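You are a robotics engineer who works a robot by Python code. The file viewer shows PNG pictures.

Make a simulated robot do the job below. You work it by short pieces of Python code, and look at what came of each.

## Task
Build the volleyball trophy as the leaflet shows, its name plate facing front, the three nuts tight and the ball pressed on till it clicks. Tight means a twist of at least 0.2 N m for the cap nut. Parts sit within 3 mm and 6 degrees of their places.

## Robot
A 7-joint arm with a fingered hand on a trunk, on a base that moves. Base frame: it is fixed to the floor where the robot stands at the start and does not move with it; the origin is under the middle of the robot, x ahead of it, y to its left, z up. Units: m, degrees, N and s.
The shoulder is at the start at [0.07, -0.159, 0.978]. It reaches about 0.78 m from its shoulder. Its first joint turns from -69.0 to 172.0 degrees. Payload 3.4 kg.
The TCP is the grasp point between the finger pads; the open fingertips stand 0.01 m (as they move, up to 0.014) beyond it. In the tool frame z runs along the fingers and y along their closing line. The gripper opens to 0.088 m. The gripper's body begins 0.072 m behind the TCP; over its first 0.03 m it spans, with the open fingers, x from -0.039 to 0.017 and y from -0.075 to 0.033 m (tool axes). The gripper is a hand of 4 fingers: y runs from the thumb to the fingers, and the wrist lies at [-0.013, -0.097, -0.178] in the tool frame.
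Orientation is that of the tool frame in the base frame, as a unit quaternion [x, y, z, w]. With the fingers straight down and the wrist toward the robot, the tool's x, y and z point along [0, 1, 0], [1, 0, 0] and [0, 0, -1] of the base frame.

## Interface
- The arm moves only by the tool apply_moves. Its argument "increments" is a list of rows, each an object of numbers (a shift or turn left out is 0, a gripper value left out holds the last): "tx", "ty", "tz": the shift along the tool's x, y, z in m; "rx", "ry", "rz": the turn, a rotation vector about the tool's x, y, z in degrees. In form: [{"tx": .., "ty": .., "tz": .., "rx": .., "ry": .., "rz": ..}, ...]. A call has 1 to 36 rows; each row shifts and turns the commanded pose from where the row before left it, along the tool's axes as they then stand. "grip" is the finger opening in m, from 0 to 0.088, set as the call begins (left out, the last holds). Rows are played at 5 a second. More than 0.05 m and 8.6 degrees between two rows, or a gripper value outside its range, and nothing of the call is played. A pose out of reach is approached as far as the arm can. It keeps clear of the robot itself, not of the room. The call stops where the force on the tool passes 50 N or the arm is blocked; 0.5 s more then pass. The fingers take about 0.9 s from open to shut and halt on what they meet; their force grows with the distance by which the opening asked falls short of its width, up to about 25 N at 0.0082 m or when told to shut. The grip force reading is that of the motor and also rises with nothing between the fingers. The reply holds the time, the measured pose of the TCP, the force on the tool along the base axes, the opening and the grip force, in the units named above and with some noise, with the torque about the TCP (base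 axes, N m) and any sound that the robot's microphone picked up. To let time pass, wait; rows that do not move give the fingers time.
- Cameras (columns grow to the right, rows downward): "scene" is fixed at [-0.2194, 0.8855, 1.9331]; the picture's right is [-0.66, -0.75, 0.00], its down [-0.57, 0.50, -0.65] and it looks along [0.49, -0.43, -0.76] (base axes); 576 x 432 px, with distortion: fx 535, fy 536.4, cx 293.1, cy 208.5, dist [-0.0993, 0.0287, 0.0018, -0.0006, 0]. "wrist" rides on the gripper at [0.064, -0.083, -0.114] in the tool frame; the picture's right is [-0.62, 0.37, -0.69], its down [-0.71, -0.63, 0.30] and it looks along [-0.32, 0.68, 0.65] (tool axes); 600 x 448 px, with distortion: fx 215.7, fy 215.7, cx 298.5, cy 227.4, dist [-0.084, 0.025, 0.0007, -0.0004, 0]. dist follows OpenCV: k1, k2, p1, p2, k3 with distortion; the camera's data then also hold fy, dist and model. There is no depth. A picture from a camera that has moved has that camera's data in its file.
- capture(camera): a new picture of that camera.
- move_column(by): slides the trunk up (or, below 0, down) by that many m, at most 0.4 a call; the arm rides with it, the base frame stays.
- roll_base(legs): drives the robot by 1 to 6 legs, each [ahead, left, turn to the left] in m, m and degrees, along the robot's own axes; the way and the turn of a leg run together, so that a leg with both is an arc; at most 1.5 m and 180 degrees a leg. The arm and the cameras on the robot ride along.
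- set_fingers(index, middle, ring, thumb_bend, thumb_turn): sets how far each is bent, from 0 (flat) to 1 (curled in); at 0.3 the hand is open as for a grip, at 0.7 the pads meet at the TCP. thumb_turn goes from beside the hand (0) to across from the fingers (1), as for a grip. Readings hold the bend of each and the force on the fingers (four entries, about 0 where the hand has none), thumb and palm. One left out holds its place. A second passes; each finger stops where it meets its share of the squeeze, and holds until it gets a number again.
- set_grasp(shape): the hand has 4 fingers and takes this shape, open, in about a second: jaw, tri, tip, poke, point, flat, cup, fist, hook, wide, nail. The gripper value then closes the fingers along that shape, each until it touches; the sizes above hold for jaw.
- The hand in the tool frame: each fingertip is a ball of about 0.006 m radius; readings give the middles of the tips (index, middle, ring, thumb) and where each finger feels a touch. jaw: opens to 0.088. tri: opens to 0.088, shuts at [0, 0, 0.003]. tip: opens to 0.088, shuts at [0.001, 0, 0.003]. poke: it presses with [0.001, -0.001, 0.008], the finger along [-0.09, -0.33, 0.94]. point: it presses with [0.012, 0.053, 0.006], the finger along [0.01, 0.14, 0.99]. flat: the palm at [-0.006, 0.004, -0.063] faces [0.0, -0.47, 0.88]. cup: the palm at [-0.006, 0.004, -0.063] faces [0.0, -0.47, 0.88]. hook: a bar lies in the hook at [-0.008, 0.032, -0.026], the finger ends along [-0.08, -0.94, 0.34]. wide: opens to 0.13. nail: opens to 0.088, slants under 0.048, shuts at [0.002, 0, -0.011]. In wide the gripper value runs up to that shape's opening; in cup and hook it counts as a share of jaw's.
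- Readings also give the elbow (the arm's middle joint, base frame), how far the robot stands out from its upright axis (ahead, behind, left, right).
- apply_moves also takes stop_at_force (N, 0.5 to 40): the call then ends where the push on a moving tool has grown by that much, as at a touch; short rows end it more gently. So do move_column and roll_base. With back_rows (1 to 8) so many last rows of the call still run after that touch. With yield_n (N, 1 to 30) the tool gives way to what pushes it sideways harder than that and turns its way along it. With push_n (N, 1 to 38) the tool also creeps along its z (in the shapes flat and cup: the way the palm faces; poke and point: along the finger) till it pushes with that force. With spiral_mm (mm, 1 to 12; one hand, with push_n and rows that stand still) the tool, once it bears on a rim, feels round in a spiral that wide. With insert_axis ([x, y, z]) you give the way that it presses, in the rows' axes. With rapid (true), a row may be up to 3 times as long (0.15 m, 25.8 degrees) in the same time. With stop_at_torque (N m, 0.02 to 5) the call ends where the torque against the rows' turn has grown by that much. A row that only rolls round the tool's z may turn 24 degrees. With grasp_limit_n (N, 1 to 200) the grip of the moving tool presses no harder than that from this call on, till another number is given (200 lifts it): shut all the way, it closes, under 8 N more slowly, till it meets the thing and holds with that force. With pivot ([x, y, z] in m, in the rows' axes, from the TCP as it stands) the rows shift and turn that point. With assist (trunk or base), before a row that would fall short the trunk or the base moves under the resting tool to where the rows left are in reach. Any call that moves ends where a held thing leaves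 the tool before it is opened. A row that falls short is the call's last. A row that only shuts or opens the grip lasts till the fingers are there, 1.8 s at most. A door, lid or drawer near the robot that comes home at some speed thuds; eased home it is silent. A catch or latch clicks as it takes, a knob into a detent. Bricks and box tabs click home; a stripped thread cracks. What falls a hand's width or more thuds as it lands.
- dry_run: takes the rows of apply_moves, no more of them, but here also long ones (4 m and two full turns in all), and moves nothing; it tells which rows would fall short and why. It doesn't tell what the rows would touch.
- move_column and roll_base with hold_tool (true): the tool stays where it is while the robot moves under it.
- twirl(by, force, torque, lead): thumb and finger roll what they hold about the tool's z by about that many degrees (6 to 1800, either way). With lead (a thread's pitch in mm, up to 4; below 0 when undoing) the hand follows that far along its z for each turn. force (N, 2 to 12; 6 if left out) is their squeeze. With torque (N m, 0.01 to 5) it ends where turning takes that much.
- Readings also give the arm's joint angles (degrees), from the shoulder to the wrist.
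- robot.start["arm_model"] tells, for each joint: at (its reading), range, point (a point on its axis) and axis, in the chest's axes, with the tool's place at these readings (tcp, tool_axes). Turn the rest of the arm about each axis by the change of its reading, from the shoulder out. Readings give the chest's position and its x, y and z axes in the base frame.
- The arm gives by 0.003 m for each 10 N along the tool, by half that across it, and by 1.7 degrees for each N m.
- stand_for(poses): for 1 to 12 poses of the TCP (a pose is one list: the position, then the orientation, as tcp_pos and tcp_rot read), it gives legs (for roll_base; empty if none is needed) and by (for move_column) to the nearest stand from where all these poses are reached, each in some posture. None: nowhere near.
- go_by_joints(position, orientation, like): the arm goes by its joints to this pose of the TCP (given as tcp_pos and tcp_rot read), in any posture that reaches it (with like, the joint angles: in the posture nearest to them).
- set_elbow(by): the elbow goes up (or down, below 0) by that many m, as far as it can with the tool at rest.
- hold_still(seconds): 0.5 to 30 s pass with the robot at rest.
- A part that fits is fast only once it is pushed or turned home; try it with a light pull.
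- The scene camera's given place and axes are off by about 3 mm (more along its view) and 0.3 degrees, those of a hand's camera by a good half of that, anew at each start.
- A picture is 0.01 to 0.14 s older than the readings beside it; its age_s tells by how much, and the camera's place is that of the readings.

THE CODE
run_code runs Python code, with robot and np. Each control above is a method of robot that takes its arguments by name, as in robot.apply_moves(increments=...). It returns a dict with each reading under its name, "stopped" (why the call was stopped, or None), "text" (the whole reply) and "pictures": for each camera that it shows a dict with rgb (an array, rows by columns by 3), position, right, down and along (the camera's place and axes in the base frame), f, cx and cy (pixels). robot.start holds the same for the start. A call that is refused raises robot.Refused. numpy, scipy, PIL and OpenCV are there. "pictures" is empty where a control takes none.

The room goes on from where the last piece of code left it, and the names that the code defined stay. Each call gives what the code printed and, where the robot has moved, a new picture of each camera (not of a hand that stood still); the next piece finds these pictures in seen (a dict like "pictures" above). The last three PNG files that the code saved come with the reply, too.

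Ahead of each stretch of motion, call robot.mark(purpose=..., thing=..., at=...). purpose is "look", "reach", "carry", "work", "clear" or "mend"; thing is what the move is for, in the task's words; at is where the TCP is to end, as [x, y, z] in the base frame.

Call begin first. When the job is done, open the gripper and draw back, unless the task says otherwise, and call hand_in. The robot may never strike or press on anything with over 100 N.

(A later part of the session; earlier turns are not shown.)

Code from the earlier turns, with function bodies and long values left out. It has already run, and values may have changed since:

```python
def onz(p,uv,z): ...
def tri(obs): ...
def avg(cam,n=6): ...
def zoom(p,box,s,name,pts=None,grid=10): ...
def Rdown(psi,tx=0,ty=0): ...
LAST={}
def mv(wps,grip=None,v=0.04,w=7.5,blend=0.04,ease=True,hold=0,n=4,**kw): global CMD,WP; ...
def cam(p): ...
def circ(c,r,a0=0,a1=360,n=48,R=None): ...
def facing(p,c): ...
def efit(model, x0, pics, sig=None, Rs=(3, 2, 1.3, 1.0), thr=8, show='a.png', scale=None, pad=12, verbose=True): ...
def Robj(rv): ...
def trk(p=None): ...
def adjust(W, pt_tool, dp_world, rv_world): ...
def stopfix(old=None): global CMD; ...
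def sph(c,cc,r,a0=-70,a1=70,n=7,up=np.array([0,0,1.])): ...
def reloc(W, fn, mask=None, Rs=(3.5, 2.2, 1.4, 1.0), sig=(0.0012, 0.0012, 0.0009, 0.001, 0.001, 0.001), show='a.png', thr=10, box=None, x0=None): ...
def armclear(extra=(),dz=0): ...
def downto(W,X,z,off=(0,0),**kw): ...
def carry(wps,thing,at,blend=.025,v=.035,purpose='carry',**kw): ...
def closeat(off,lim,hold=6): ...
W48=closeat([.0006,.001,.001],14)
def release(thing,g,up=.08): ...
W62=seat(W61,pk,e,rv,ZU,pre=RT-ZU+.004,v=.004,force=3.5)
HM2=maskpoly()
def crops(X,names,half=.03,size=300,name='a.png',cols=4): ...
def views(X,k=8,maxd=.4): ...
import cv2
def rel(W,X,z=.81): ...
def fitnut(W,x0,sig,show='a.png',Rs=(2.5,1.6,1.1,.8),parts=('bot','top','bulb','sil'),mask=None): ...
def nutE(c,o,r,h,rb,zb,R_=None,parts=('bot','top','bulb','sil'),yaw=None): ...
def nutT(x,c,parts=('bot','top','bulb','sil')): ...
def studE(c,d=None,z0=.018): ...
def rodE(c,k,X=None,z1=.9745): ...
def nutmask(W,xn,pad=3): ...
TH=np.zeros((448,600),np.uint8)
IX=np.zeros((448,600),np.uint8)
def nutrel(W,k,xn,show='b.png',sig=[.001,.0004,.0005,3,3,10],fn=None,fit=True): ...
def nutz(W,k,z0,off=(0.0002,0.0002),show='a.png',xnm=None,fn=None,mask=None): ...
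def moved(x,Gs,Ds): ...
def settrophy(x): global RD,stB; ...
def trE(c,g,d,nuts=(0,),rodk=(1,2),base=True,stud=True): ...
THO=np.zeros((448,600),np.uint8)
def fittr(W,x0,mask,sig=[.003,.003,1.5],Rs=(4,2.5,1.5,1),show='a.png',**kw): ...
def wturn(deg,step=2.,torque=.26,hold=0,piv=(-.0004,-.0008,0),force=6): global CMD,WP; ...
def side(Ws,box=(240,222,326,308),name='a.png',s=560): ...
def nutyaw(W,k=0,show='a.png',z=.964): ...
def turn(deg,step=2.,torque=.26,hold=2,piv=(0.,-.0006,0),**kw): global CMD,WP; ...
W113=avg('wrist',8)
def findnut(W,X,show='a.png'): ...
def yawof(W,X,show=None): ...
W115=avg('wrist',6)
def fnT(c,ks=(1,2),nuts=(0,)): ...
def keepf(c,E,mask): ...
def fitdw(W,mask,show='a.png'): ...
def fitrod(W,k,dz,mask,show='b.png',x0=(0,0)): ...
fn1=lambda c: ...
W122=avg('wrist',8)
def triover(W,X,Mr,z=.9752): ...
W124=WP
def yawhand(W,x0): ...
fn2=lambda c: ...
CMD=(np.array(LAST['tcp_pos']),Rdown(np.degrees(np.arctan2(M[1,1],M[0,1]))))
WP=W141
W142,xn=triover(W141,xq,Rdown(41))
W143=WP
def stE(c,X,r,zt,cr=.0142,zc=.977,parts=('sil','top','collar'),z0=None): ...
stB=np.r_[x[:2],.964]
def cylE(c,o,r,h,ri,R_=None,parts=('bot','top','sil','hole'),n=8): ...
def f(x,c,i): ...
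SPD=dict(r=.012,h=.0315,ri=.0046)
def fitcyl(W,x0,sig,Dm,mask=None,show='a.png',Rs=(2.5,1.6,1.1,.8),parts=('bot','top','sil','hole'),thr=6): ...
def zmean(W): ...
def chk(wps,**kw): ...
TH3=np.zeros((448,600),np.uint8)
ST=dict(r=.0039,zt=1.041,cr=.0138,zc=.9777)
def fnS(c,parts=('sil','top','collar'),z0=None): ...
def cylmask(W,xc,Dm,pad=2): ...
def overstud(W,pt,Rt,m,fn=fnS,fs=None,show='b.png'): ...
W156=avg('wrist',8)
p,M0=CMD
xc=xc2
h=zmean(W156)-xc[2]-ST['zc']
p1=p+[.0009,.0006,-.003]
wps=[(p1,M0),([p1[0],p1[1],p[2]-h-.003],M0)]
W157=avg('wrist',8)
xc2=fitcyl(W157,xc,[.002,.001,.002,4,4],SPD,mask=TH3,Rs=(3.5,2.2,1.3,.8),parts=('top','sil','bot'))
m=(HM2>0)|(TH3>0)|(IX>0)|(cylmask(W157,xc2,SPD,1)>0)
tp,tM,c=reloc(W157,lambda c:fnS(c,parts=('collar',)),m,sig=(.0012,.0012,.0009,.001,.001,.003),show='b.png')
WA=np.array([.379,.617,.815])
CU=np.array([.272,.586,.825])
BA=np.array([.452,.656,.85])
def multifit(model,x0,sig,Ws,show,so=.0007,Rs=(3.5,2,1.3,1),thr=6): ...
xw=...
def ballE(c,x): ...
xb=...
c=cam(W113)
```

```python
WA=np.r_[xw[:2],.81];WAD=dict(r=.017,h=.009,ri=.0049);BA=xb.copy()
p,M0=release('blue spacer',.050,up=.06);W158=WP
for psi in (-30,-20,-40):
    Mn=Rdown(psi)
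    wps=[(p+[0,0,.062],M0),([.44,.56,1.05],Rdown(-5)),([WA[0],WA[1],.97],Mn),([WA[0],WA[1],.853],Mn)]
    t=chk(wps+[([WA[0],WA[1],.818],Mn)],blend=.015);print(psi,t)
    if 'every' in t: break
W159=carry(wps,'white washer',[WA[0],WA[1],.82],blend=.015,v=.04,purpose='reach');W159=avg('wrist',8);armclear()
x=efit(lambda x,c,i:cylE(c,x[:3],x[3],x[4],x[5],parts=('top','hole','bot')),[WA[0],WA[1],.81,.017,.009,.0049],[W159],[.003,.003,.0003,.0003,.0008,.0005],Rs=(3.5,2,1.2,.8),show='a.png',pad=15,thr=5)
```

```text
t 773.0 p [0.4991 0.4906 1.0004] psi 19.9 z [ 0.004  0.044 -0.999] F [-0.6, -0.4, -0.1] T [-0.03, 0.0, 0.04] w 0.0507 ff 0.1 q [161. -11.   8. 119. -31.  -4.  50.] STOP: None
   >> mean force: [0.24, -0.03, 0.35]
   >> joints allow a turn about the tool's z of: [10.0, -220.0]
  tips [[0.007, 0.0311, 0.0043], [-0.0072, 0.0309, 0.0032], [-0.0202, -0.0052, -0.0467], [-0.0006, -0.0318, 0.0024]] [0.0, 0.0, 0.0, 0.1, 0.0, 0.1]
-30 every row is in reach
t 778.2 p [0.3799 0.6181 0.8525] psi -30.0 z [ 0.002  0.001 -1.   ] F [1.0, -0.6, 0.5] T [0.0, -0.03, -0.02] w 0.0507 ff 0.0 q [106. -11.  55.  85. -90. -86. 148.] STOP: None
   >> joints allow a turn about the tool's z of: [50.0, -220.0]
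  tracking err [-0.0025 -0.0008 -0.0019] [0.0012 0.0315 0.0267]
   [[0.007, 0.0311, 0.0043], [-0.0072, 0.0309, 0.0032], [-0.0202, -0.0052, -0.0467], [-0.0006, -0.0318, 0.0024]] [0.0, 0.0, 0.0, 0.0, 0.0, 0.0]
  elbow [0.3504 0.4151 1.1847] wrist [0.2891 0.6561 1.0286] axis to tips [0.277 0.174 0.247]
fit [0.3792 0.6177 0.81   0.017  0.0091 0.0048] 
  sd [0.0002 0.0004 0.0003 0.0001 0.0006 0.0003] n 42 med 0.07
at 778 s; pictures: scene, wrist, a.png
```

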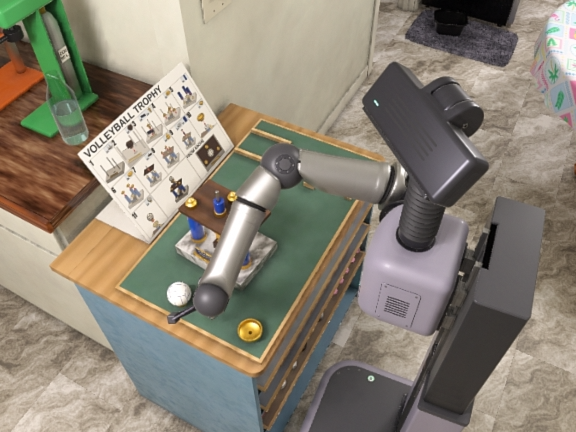

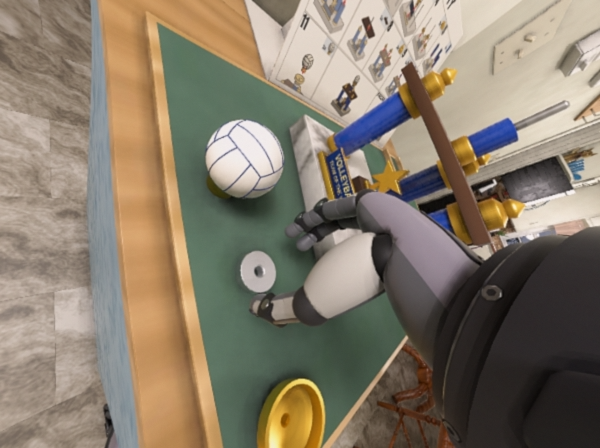

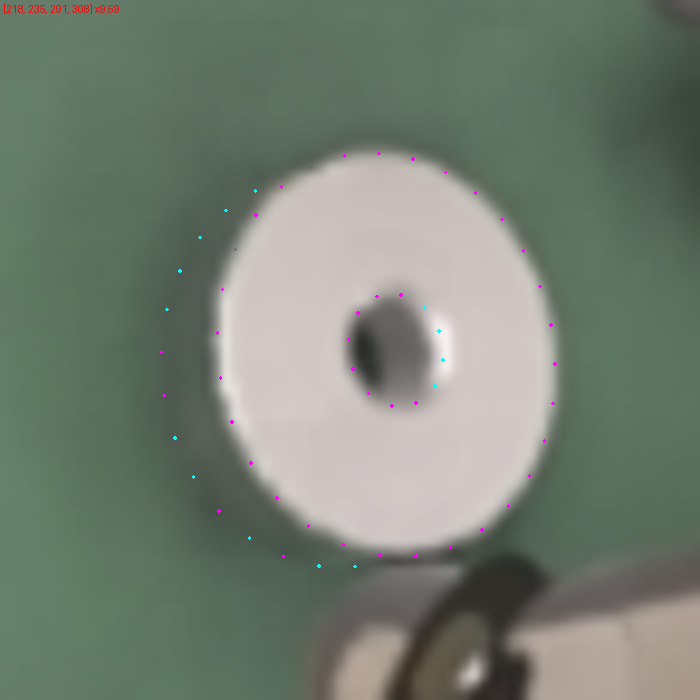

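```python
WA=x[:3].copy()
downto(W159,WA,.8203,off=(-.0003,-.0006),v=.007,stop_at_force=3);stopfix(CMD[1]);W160=avg('wrist',8);trk(W160);print(LAST['finger forces'],zmean(W160))
xc=fitcyl(W160,[-.0003,-.0006,zmean(W160)-.81,0,0],[.002,.002,.0004,.3,.3],WAD,parts=('top','hole'))
```

```text
xy step [ 0.001  -0.0003]
t 780.1 p [0.3814 0.6191 0.8212] psi -30.0 z [ 0.002  0.001 -1.   ] F [0.7, 0.0, -0.4] T [-0.02, 0.02, 0.01] w 0.0507 ff 0.0 q [102. -13.  52.  82. -92. -83. 149.] STOP: None
   >> joints allow a turn about the tool's z of: [50.0, -220.0]
  tracking err [-0.0007  0.0001 -0.0006] [ 0.0897 -0.0761  0.0359]
[0.0, 0.0, 0.0, 0.0, 0.1, 0.0] 0.8204379237024706
fit [ 0.0005 -0.0013  0.0095 -0.0361 -0.051 ] 
  sd [0.0005 0.0006 0.0008 0.3177 0.3443] n 36 med 0.14
at 780 s; pictures: scene, wrist, a.png
```

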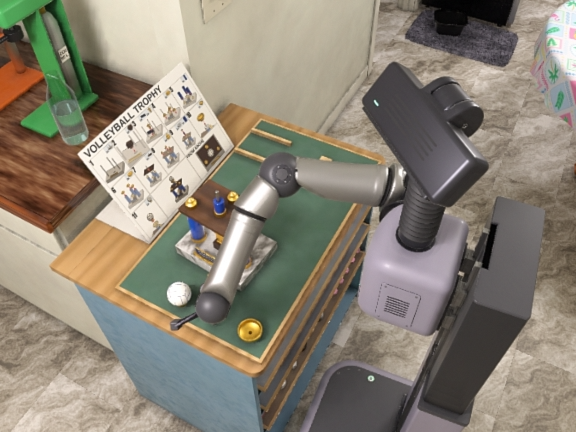

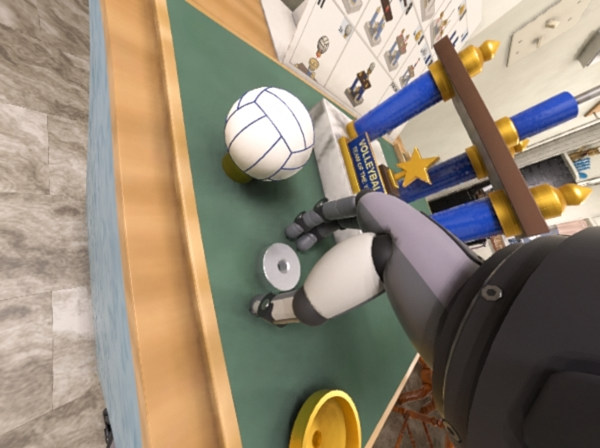

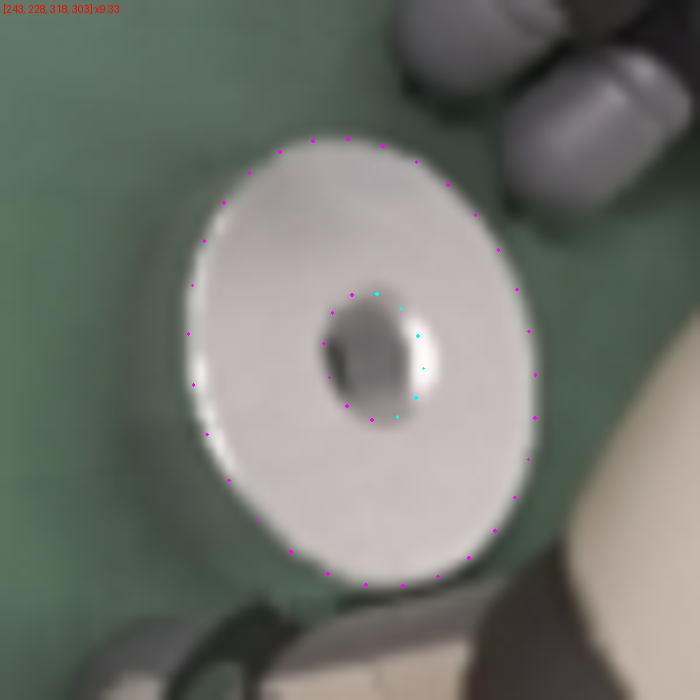

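```python
W161=closeat([.0003,-.0003,.001],9,hold=6);zoom(W161,(230,222,326,318),8,'b.png')
xc=fitcyl(W161,[0,-.0008,.0095,0,0],[.002,.001,.0005,3,3],WAD,parts=('top','hole'),mask=TH)
```

```text
t 782.1 p [0.3804 0.618  0.8196] psi -30.0 z [-0.004  0.002 -1.   ] F [-1.3, -0.2, 2.5] T [0.04, 0.11, -0.01] w 0.0255 ff 8.7 q [102. -13.  53.  82. -93. -84. 149.] STOP: None
   >> mean force: [-0.89, 0.49, 3.67]
   >> touch: [[0.0066, 0.0117, 0.0025], [-0.0056, 0.0119, 0.0023], -, [0.0029, -0.0208, 0.005]]
   >> joints allow a turn about the tool's z of: [50.0, -220.0]
   [[0.0076, 0.016, 0.0031], [-0.0067, 0.0152, 0.0035], [-0.0212, -0.0061, -0.0506], [-0.0006, -0.0227, 0.0029]] [4.3, 3.7, 0.0, 0.0, 11.1, 0.0]
fit [ 0.001  -0.0021  0.0095 -0.9515 -0.4171] 
  sd [0.0004 0.0005 0.0005 1.5217 1.2865] n 23 med 0.11
at 782 s; pictures: scene, wrist, b.png, a.png
```

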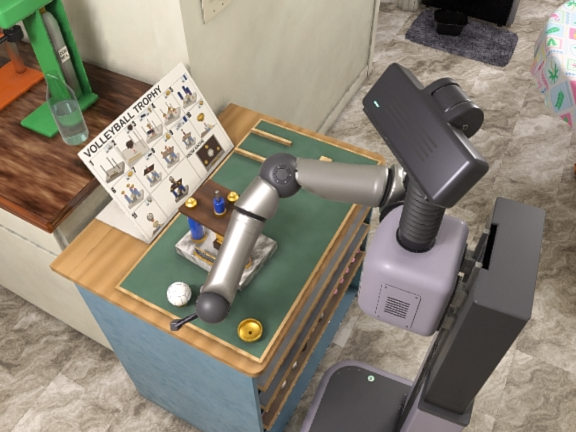

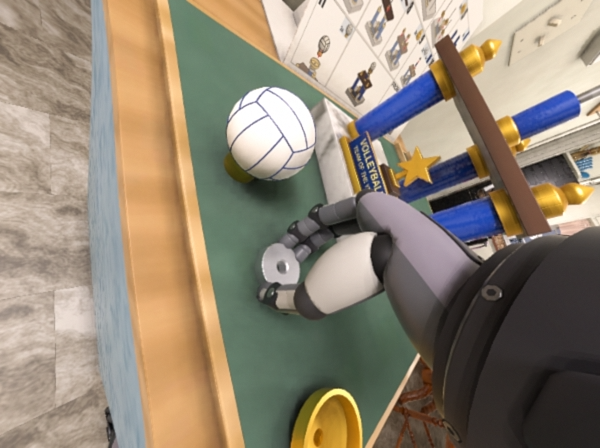

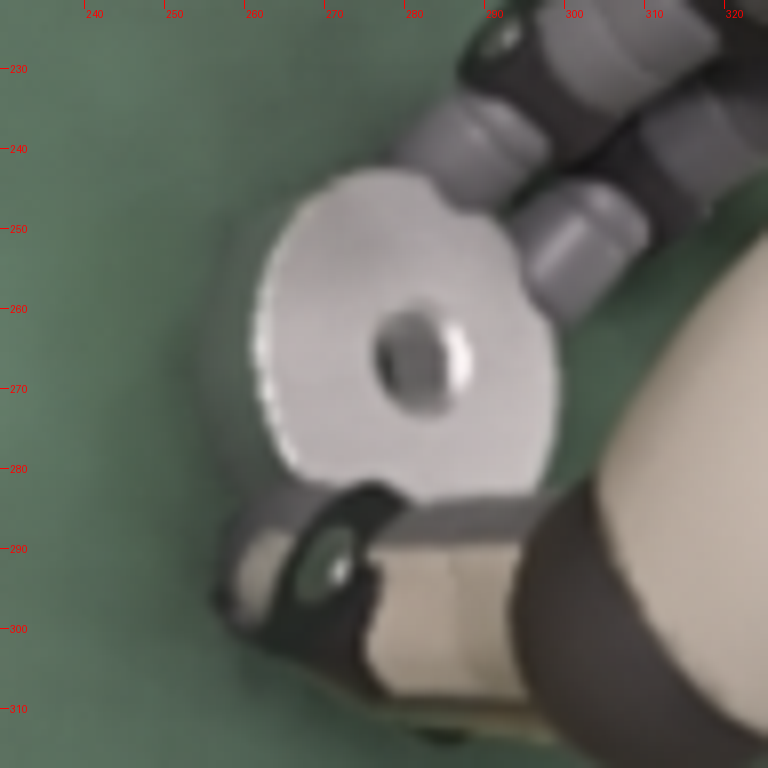

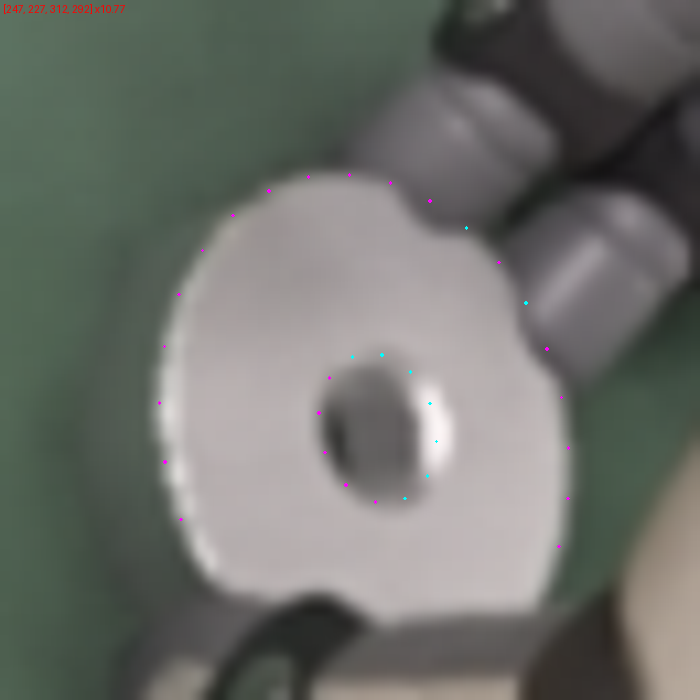

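```python
p,M0=CMD;Mr=Rdown(-30)
wps=[(p+[0,0,.12],M0),([.42,.575,1.06],Mr),([stB[0]-.01,stB[1]+.01,1.078],Mr),([stB[0],stB[1],1.075],Mr),([stB[0],stB[1],1.066],Mr)]
print(chk(wps+[([stB[0],stB[1],1.016],Mr)]))
W162=carry(wps,'white washer',[stB[0],stB[1],1.019],blend=.012,v=.035);W162=avg('wrist',8)
FW=np.zeros((448,600),np.uint8)
for poly in ([[255,296],[260,282],[268,279],[276,279],[284,282],[300,281],[300,315],[262,305]],[[277,240],[286,231],[312,245],[303,264],[297,263],[291,250],[285,251]]): cv2.fillPoly(FW,[np.array(poly,np.int32)],1)
xc=fitcyl(W162,xc,[.002,.0015,.001,4,4],WAD,parts=('top','hole','bot'),mask=FW,Rs=(3,2,1.3,.8))
zoom(W162,(200,222,326,328),8,'c.png')
m=(HM2>0)|(TH3>0)|(IX>0)|(cylmask(W162,xc,WAD,1)>0)
def spE(c,X): return np.vstack([cylE(c,[X[0],X[1],ST['zc']],.012,.032,.0046,parts=('top','sil'),n=6),stE(c,X,ST['r'],ST['zt'],ST['cr'],ST['zc'],('sil','top'),z0=1.02),circ([X[0],X[1],.964],ST['cr'],facing(c,X)-75,facing(c,X)+75,n=12)])
def fnS2(c): return np.vstack([fnS(c,parts=('top',)),spE(c,stB)])
e,rv=overstud(W162,xc[:3],Robj([xc[3],xc[4],0]),m,fn=fnS2,fs=lambda x,c,i:spE(c,stB[:2]+x))
```

```text
every row is in reach
t 785.2 p [0.4977 0.4871 1.0648] psi -30.0 z [ 0.003 -0.001 -1.   ] F [0.0, 1.1, 0.5] T [0.01, -0.04, -0.02] w 0.0249 ff 8.8 q [134.  23.  59. 100. -84. -93. 120.] STOP: None
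   >> touch: [[0.0062, 0.0128, 0.0026], [-0.0051, 0.0126, 0.0034], -, [0.0008, -0.0182, 0.0029]]
   >> joints allow a turn about the tool's z of: [110.0, -230.0]
  tracking err [-0.0017  0.0004 -0.0006] [0.1156 0.0727 0.0679]
   [[0.0076, 0.016, 0.0031], [-0.0067, 0.0152, 0.0035], [-0.0215, -0.004, -0.0532], [-0.0006, -0.0227, 0.0029]] [4.5, 4.0, 0.1, 0.0, 7.9, 0.1]
fit [ 0.0013 -0.0022  0.0094 -0.7801 -0.5226] 
  sd [0.0004 0.0007 0.0008 1.7987 1.2966] n 25 med 0.12
  reloc [ 0.0001 -0.0018  0.0001  0.0001 -0.001   0.0023] sd [0.0002 0.0002 0.0003] n 125 / 191 med 0.29
fit [0.0001 0.    ] 
  sd [0.0002 0.0003] n 52 med 0.3
  rel stud tip [-0.0025  0.0009  0.0152] tilt [-0.7183 -0.4018  0.    ] tcp z 1.0656
at 785 s; pictures: scene, wrist, a.png, c.png, b.png
```

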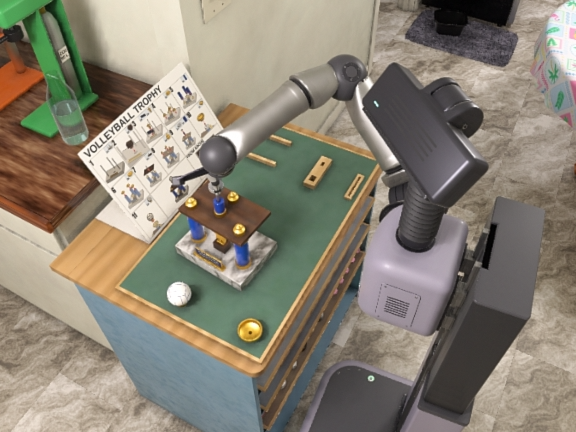

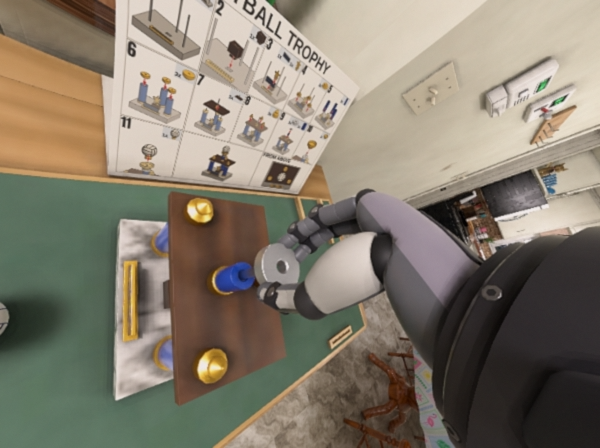

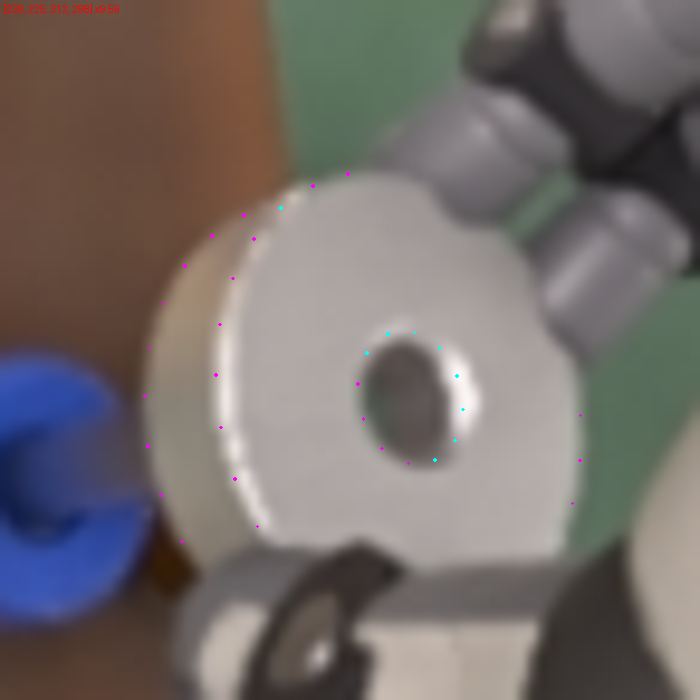

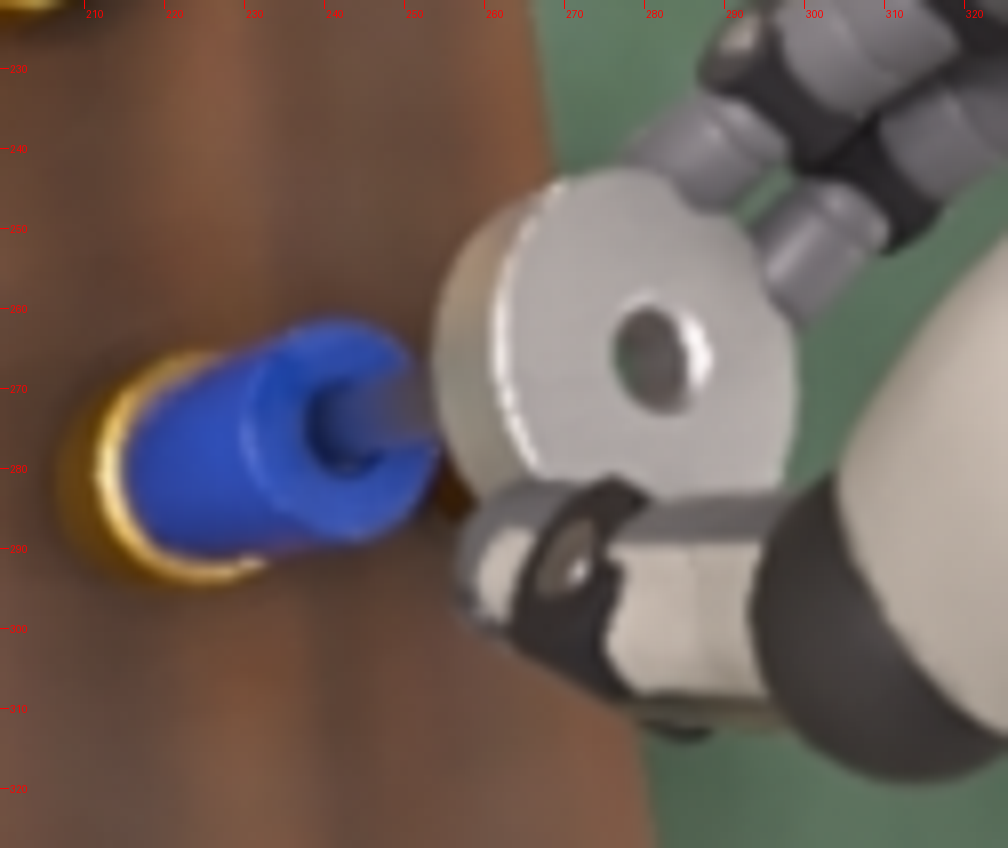

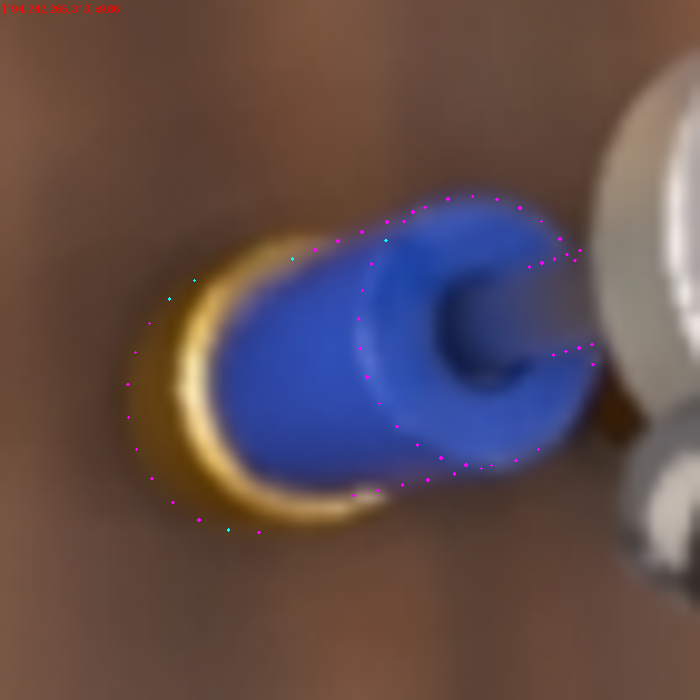

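```python
p1,M1=adjust(W162,xc[:3],np.array([-e[0],-e[1],.004-e[2]]),-rv*.4)
wps=[(p1,M1),(p1+[0,0,-.004-.0313-.002],M1)]
mv(wps,v=.003,blend=.001,ease=False,stop_at_force=3.5);stopfix(M1)
W163=avg('wrist',8);print(LAST['finger forces'],'bottom z',zmean(W163)-xc[2])
xc2=fitcyl(W163,xc,[.002,.0015,.001,4,4],WAD,parts=('top','bot'),mask=FW,Rs=(3,2,1.3,.8))
m=(HM2>0)|(TH3>0)|(IX>0)|(cylmask(W163,xc2,WAD,1)>0)
e,rv=overstud(W163,xc2[:3],Robj([xc2[3],xc2[4],0]),m,fn=fnS2,fs=lambda x,c,i:spE(c,stB[:2]+x))
```

```text
t 789.4 p [0.5016 0.485  1.0196] psi -29.8 z [-0.003  0.005 -1.   ] F [-1.4, -0.1, 0.6] T [-0.01, 0.01, -0.01] w 0.02 ff 8.7 q [130.  23.  56. 103. -88. -89. 125.] STOP: stopped in row 17: the force on the tool changed by as much as was asked; the commanded pose now lies on the row's line, as far along as the tool got
   >> touch: [[0.0068, 0.0118, 0.0026], [-0.0057, 0.0118, 0.006], -, [-0.0005, -0.0181, 0.0026]]
   >> joints allow a turn about the tool's z of: [110.0, -260.0]
   >> stopped in row 17: the force on the tool changed by as much as was asked; the commanded pose now lies on the row's line, as far along as the tool got
  resync [-0.0002  0.0004 -0.0006] [-0.1753 -0.136   0.131 ] res 0.0012
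[4.4, 4.4, 0.0, 0.1, 6.9, 0.0] bottom z 1.0098992634006112
fit [ 0.0018 -0.0021  0.0089 -0.8822 -1.6708] 
  sd [0.0006 0.0009 0.0012 1.7833 1.3885] n 21 med 0.06
  reloc [-0.0003  0.0006 -0.0008  0.0001 -0.0002  0.0025] sd [0.0003 0.0002 0.0002] n 73 / 191 med 0.22
fit [0.     0.0002] 
  sd [0.0003 0.0003] n 13 med 0.22
  rel stud tip [ 0.0008 -0.0006 -0.0317] tilt [-1.57    0.3951  0.    ] tcp z 1.0182
at 789 s; pictures: scene, wrist, a.png, b.png
```

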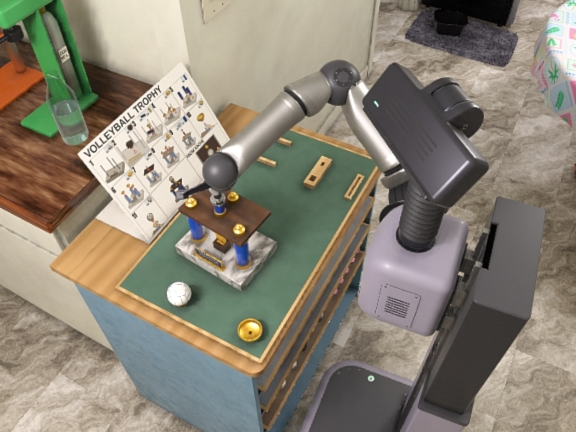

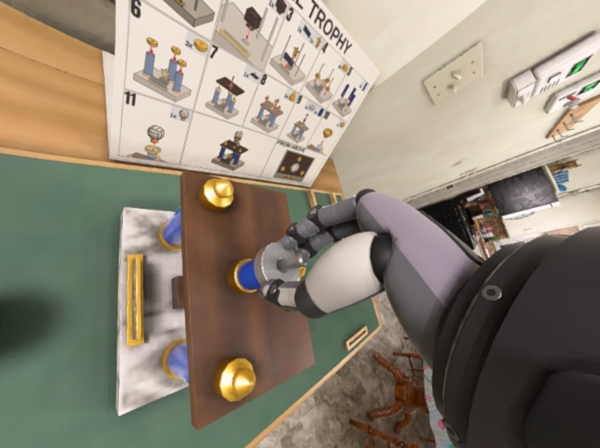

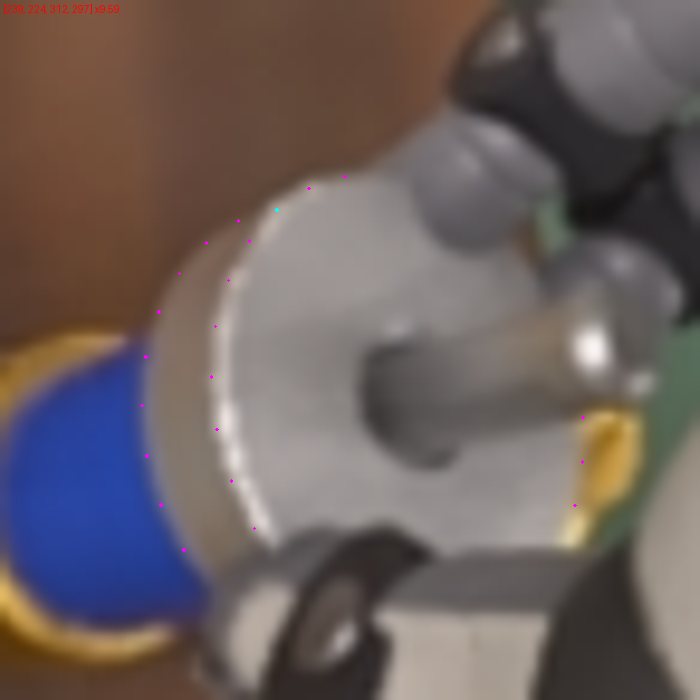

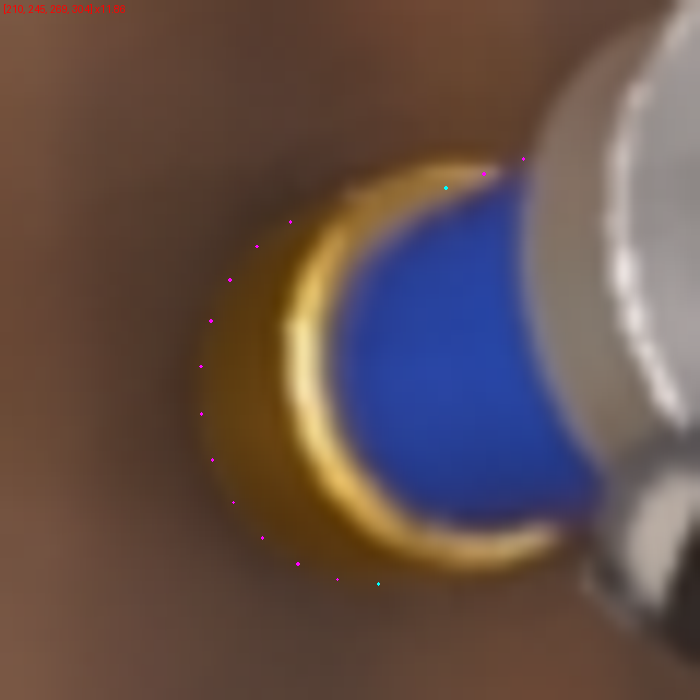

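```python
zoom(W160,(270,375,380,448),9,'a.png',grid=20);zoom(W159,(240,365,345,448),9,'b.png',grid=20)
S3=avg('scene',6)
def cupE(c,o,R,H,Ri,hb,hf,rh,R_=None,parts=('out','in','band','hole')):
    R_=np.eye(3) if R_ is None else R_;z=R_[:,2];o=np.array(o,float);dd=R_.T@(c['position']-o);f=np.degrees(np.arctan2(dd[1],dd[0]));E=[]
    if 'out' in parts: E+=[circ(o+z*H,R,n=48,R=R_)]
    if 'in' in parts: E+=[circ(o+z*H,Ri,n=36,R=R_)]
    if 'band' in parts: E+=[circ(o+z*(H-hb),Ri,f+100,f+260,n=14,R=R_)]
    if 'hole' in parts: E+=[circ(o+z*hf,rh,n=12,R=R_)]
    return np.vstack(E)
c=cam(W115)
for z in (.825,.83,.835):
    P=onz(c,np.array([[160,310],[227,375],[213,432],[100,335],[50,390]],float),z);A_=np.c_[2*P[:,:2],np.ones(5)];s=np.linalg.lstsq(A_,(P[:,:2]**2).sum(1),rcond=None)[0];print(z,s[:2],np.sqrt(s[2]+s[:2]@s[:2]))
c=cam(W159)
for z in (.825,.83,.835):
    P=onz(c,np.array([[300,378],[325,410],[319,445],[272,392],[260,420]],float),z);A_=np.c_[2*P[:,:2],np.ones(5)];s=np.linalg.lstsq(A_,(P[:,:2]**2).sum(1),rcond=None)[0];print(z,s[:2],np.sqrt(s[2]+s[:2]@s[:2]))
print(tri([(cam(W115),np.array([147,383.5])),(cam(W113),np.array([170,399.])),(cam(W159),np.array([285.5,419.5]))]))
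zoom(S3,(230,310,275,350),16,'c.png')
```

```text
0.825 [0.2722 0.5838] 0.03136503809731961
0.83 [0.2735 0.5849] 0.029954628858036063
0.835 [0.2749 0.586 ] 0.02854421961875078
0.825 [0.2704 0.5813] 0.03225087219930053
0.83 [0.2728 0.586 ] 0.031103747676536085
0.835 [0.2751 0.5907] 0.02995662315377444
(array([0.2753, 0.5865, 0.821 ]), [array([-1.1,  1.8]), array([ 0.2, -0.7]), array([ 0.2, -0.5])])
at 789 s; pictures: a.png, b.png, c.png
```

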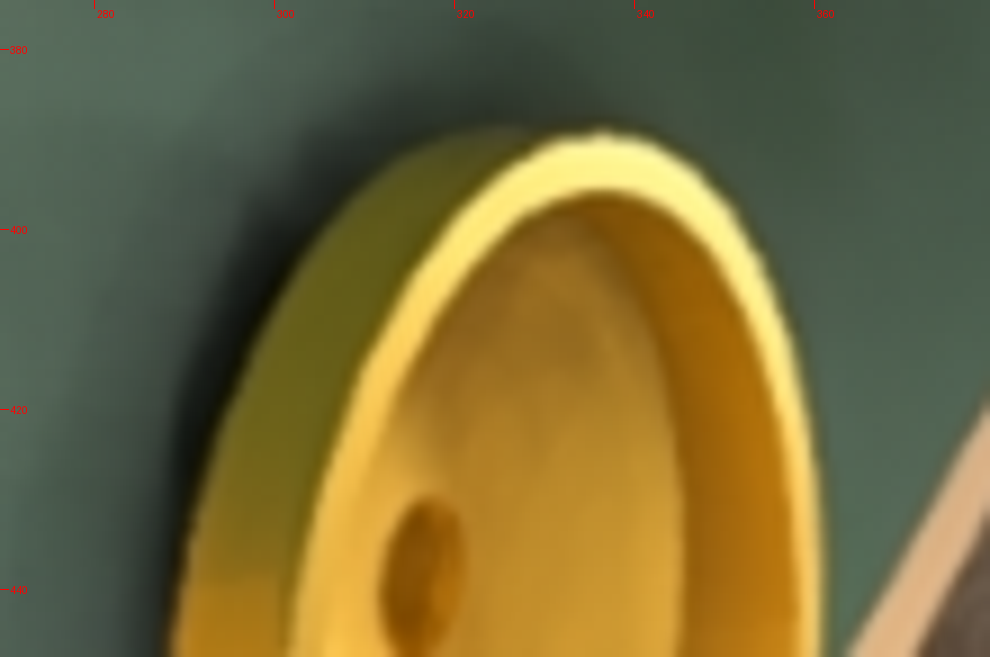

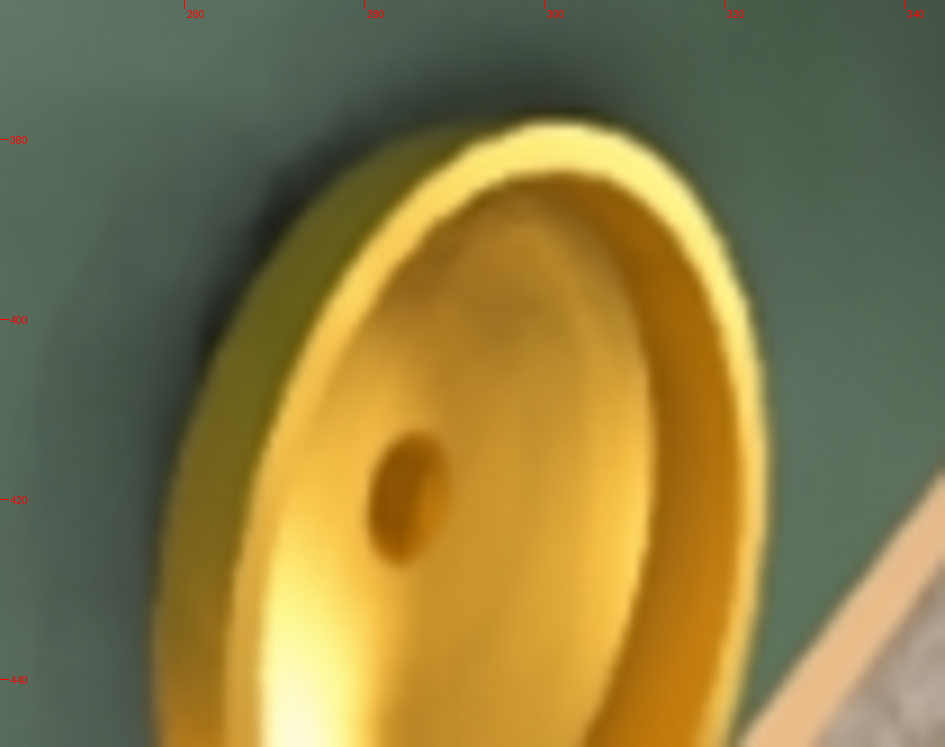

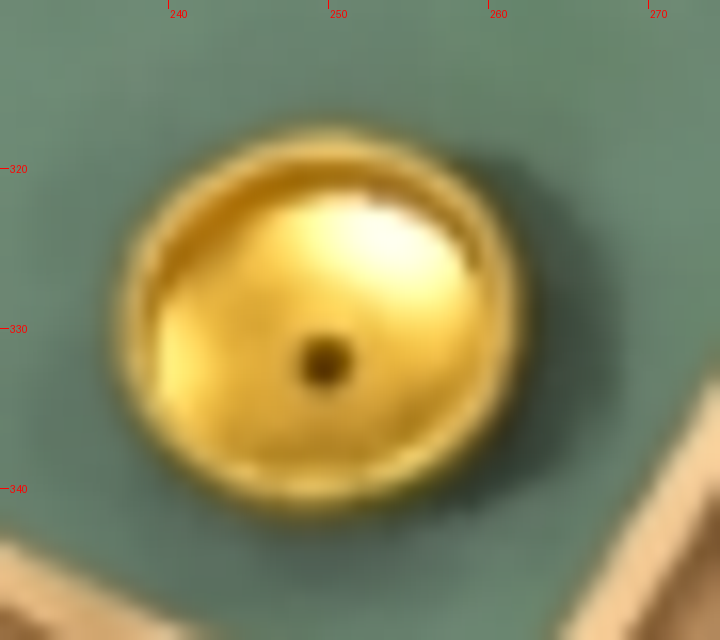

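```python
def cupE2(c,o,R,H,Ri,hb,hf,rh,ho,R_=None,parts=('out','in','band','hole','lip')):
    R_=np.eye(3) if R_ is None else R_;z=R_[:,2];o=np.array(o,float);dd=R_.T@(c['position']-o);f=np.degrees(np.arctan2(dd[1],dd[0]))
    E=[cupE(c,o,R,H,Ri,hb,hf,rh,R_,parts)]
    if 'lip' in parts: E+=[circ(o+z*(H-ho),R,f-65,f+65,n=14,R=R_)]
    return np.vstack(E)
xu=multifit(lambda x,c,i:cupE2(c,[x[0],x[1],.81],*x[2:9],parts=('out','in','band','hole')+(('lip',) if i>=2 else ())),[.2735,.586,.030,.0205,.027,.007,.007,.0045,.008],[.002,.002,.001,.002,.001,.002,.003,.0005,.002],[W115,W113,W159,W160],'a.png',Rs=(6,4,2.5,1.5,1),so=.0008)
```

```text
[0.2742 0.5859 0.0283 0.022  0.0283 0.0057 0.0079 0.0044 0.0089] [[0.0012, -0.0002, 0.001], [-0.0001, 0.0005, -0.0003], [-0.0004, -0.0013, 0.0001], [0.0004, 0.0001, 0.0001]]
at 789 s; pictures: a.png
```

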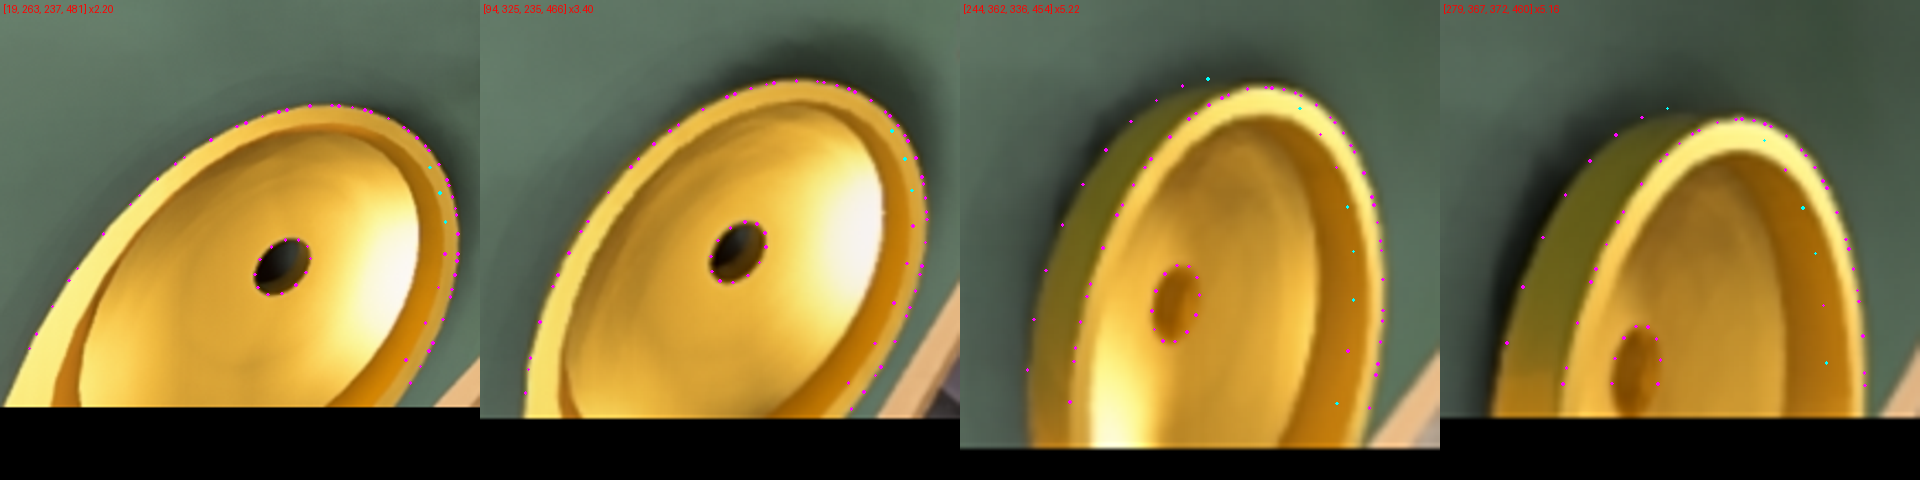

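```python
xu=multifit(lambda x,c,i:cupE2(c,[x[0],x[1],.81],*x[2:9],parts=('out','in','band','hole')+(('lip',) if i>=2 else ())),[.2742,.5859,.0283,.022,.025,.008,.008,.0044,.008],[.002,.002,.001,.002,.001,.002,.003,.0005,.002],[W115,W113,W159,W160],'b.png',Rs=(3,2.5,1.5,1),so=.0008)
CU=np.r_[xu[:2],.81];CUD=xu[2:9].copy()
p,M0=release('white washer',.050,up=.045);W164=WP
for psi in (0,10,20):
    Mn=Rdown(psi)
    wps=[(p+[0,0,.042],M0),([.40,.545,1.05],Rdown(-20)),([CU[0]+.01,CU[1],.96],Mn),([CU[0],CU[1],.905],Mn),([CU[0],CU[1],.862],Mn)]
    t=chk(wps+[([CU[0],CU[1],.828],Mn)],blend=.015);print(psi,t)
    if 'every' in t: break
W165=carry(wps,'gold cup',[CU[0],CU[1],.831],blend=.015,v=.04,purpose='reach',grip=.074);W165=avg('wrist',8);armclear()
c=cam(W165);f=lambda x,c,i:cupE2(c,x[:3],*CUD);kp=keepf(c,f(CU,c,0),(THO>0))
x=efit(lambda x,c,i:f(x,c,i)[kp],CU,[W165],[.003,.003,.0004],Rs=(3,2,1.2,.8),show='a.png',pad=15,thr=6)
```

```text
[0.2744 0.5861 0.0282 0.0223 0.025  0.0116 0.0082 0.0044 0.0088] [[0.0011, -0.0004, 0.001], [-0.0001, 0.0003, -0.0003], [-0.0005, -0.0012, 0.0001], [0.0003, 0.0002, 0.0]]
t 790.8 p [0.502  0.4853 1.0197] psi -30.0 z [-0.004  0.007 -1.   ] F [-0.2, 0.5, -0.6] T [-0.01, -0.03, -0.01] w 0.0489 ff 0.0 q [130.  23.  56. 103. -88. -89. 124.] STOP: None
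   >> mean force: [-0.35, -0.19, 0.36]
   >> joints allow a turn about the tool's z of: [110.0, -260.0]
  tips [[0.0081, 0.0299, 0.0028], [-0.0072, 0.0299, 0.0035], [-0.0209, -0.0063, -0.0467], [0.0004, -0.032, 0.0028]] [0.1, 0.1, 0.0, 0.0, 0.0, 0.1]
0 every row is in reach
t 793.7 p [0.2747 0.5868 0.8621] psi 0.0 z [ 0.004 -0.001 -1.   ] F [-0.2, 0.0, -0.1] T [-0.05, 0.0, 0.0] w 0.074 ff 0.0 q [118. -14.  58. 114. -99. -77. 152.] STOP: None
   >> joints allow a turn about the tool's z of: [40.0, -190.0]
  tracking err [ 0.0005  0.0011 -0.0008] [-0.1134 -0.0604 -0.0358]
   [[0.0079, 0.0429, 0.0028], [-0.0066, 0.0433, 0.0028], [-0.0209, -0.0063, -0.0467], [-0.0002, -0.0445, 0.0025]] [0.0, 0.0, 0.0, 0.1, 0.0, 0.1]
  elbow [0.3244 0.4171 1.2386] wrist [0.1768 0.574  1.039 ] axis to tips [0.353 0.238 0.309]
fit [0.2765 0.5869 0.8099] 
  sd [0.0002 0.0002 0.0004] n 91 med 0.1
at 794 s; pictures: scene, wrist, b.png, a.png
```

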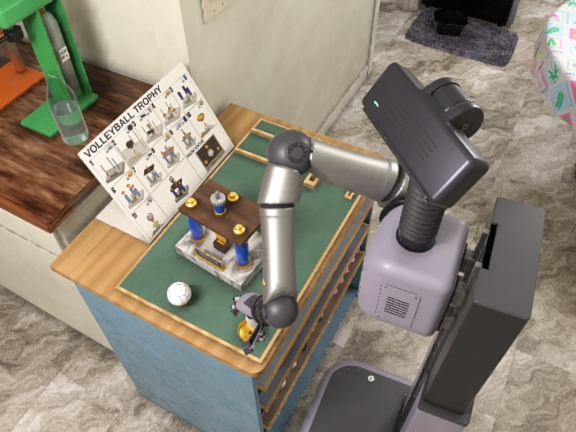

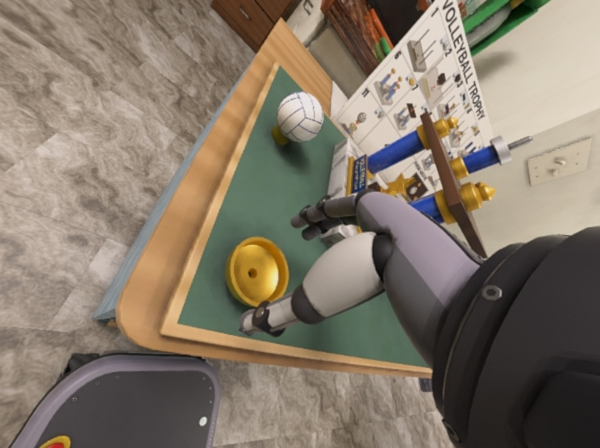

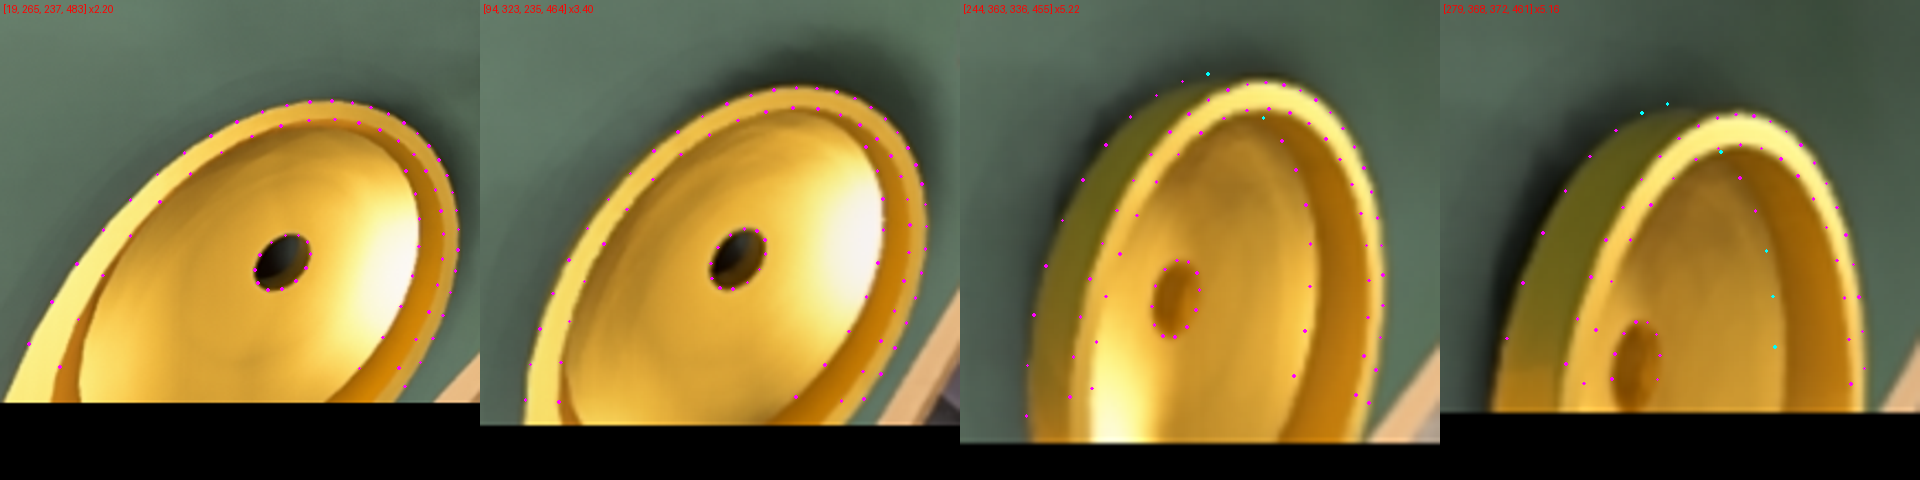

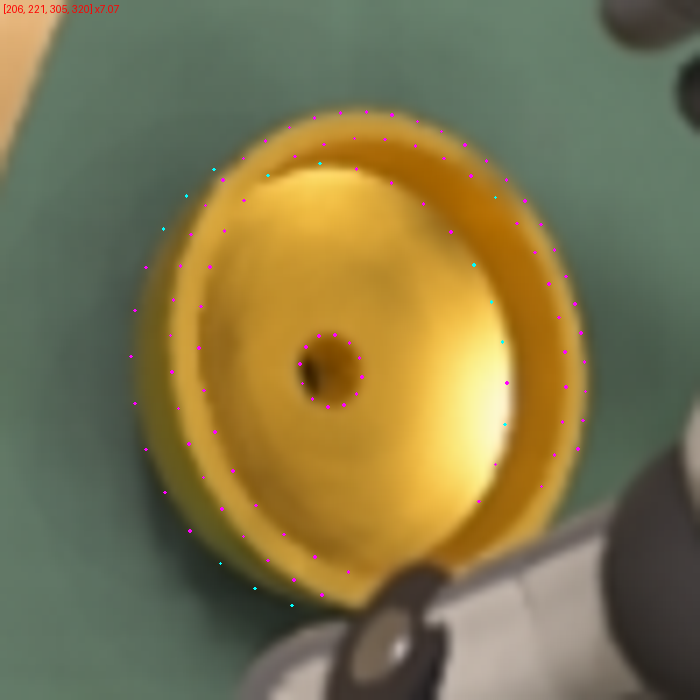

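```python
def cupE3(c,o,q,R_=None,parts=('out','in','band','hole','lip')):
    R,H,Ri,hb,hf,rh,ho,Rl,Rb=q
    R_=np.eye(3) if R_ is None else R_;z=R_[:,2];o=np.array(o,float);dd=R_.T@(c['position']-o);f=np.degrees(np.arctan2(dd[1],dd[0]));E=[]
    if 'out' in parts: E+=[circ(o+z*H,R,n=48,R=R_)]
    if 'in' in parts: E+=[circ(o+z*H,Ri,n=36,R=R_)]
    if 'band' in parts: E+=[circ(o+z*(H-hb),Rb,f+100,f+260,n=14,R=R_)]
    if 'hole' in parts: E+=[circ(o+z*hf,rh,n=12,R=R_)]
    if 'lip' in parts: E+=[circ(o+z*(H-ho),Rl,f-55,f+55,n=14,R=R_)]
    return np.vstack(E)
xu=multifit(lambda x,c,i:cupE3(c,[x[0],x[1],.81],x[2:11],parts=('out','in','band','hole')+(('lip',) if i>=1 else ())),[.275,.586,.0282,.0223,.025,.009,.008,.0044,.010,.0265,.0235],[.002,.002,.001,.002,.001,.002,.003,.0005,.002,.002,.002],[W115,W165,W159,W160],'b.png',Rs=(3,2.5,1.5,1),so=.0008)
```

```text
[0.2755 0.5861 0.028  0.0235 0.0248 0.009  0.0095 0.0044 0.0103 0.0268 0.0235] [[0.0002, -0.0002, 0.0007], [0.0003, 0.0014, -0.0001], [-0.001, -0.0, 0.0001], [-0.0002, 0.0015, -0.0001]]
at 794 s; pictures: b.png
```

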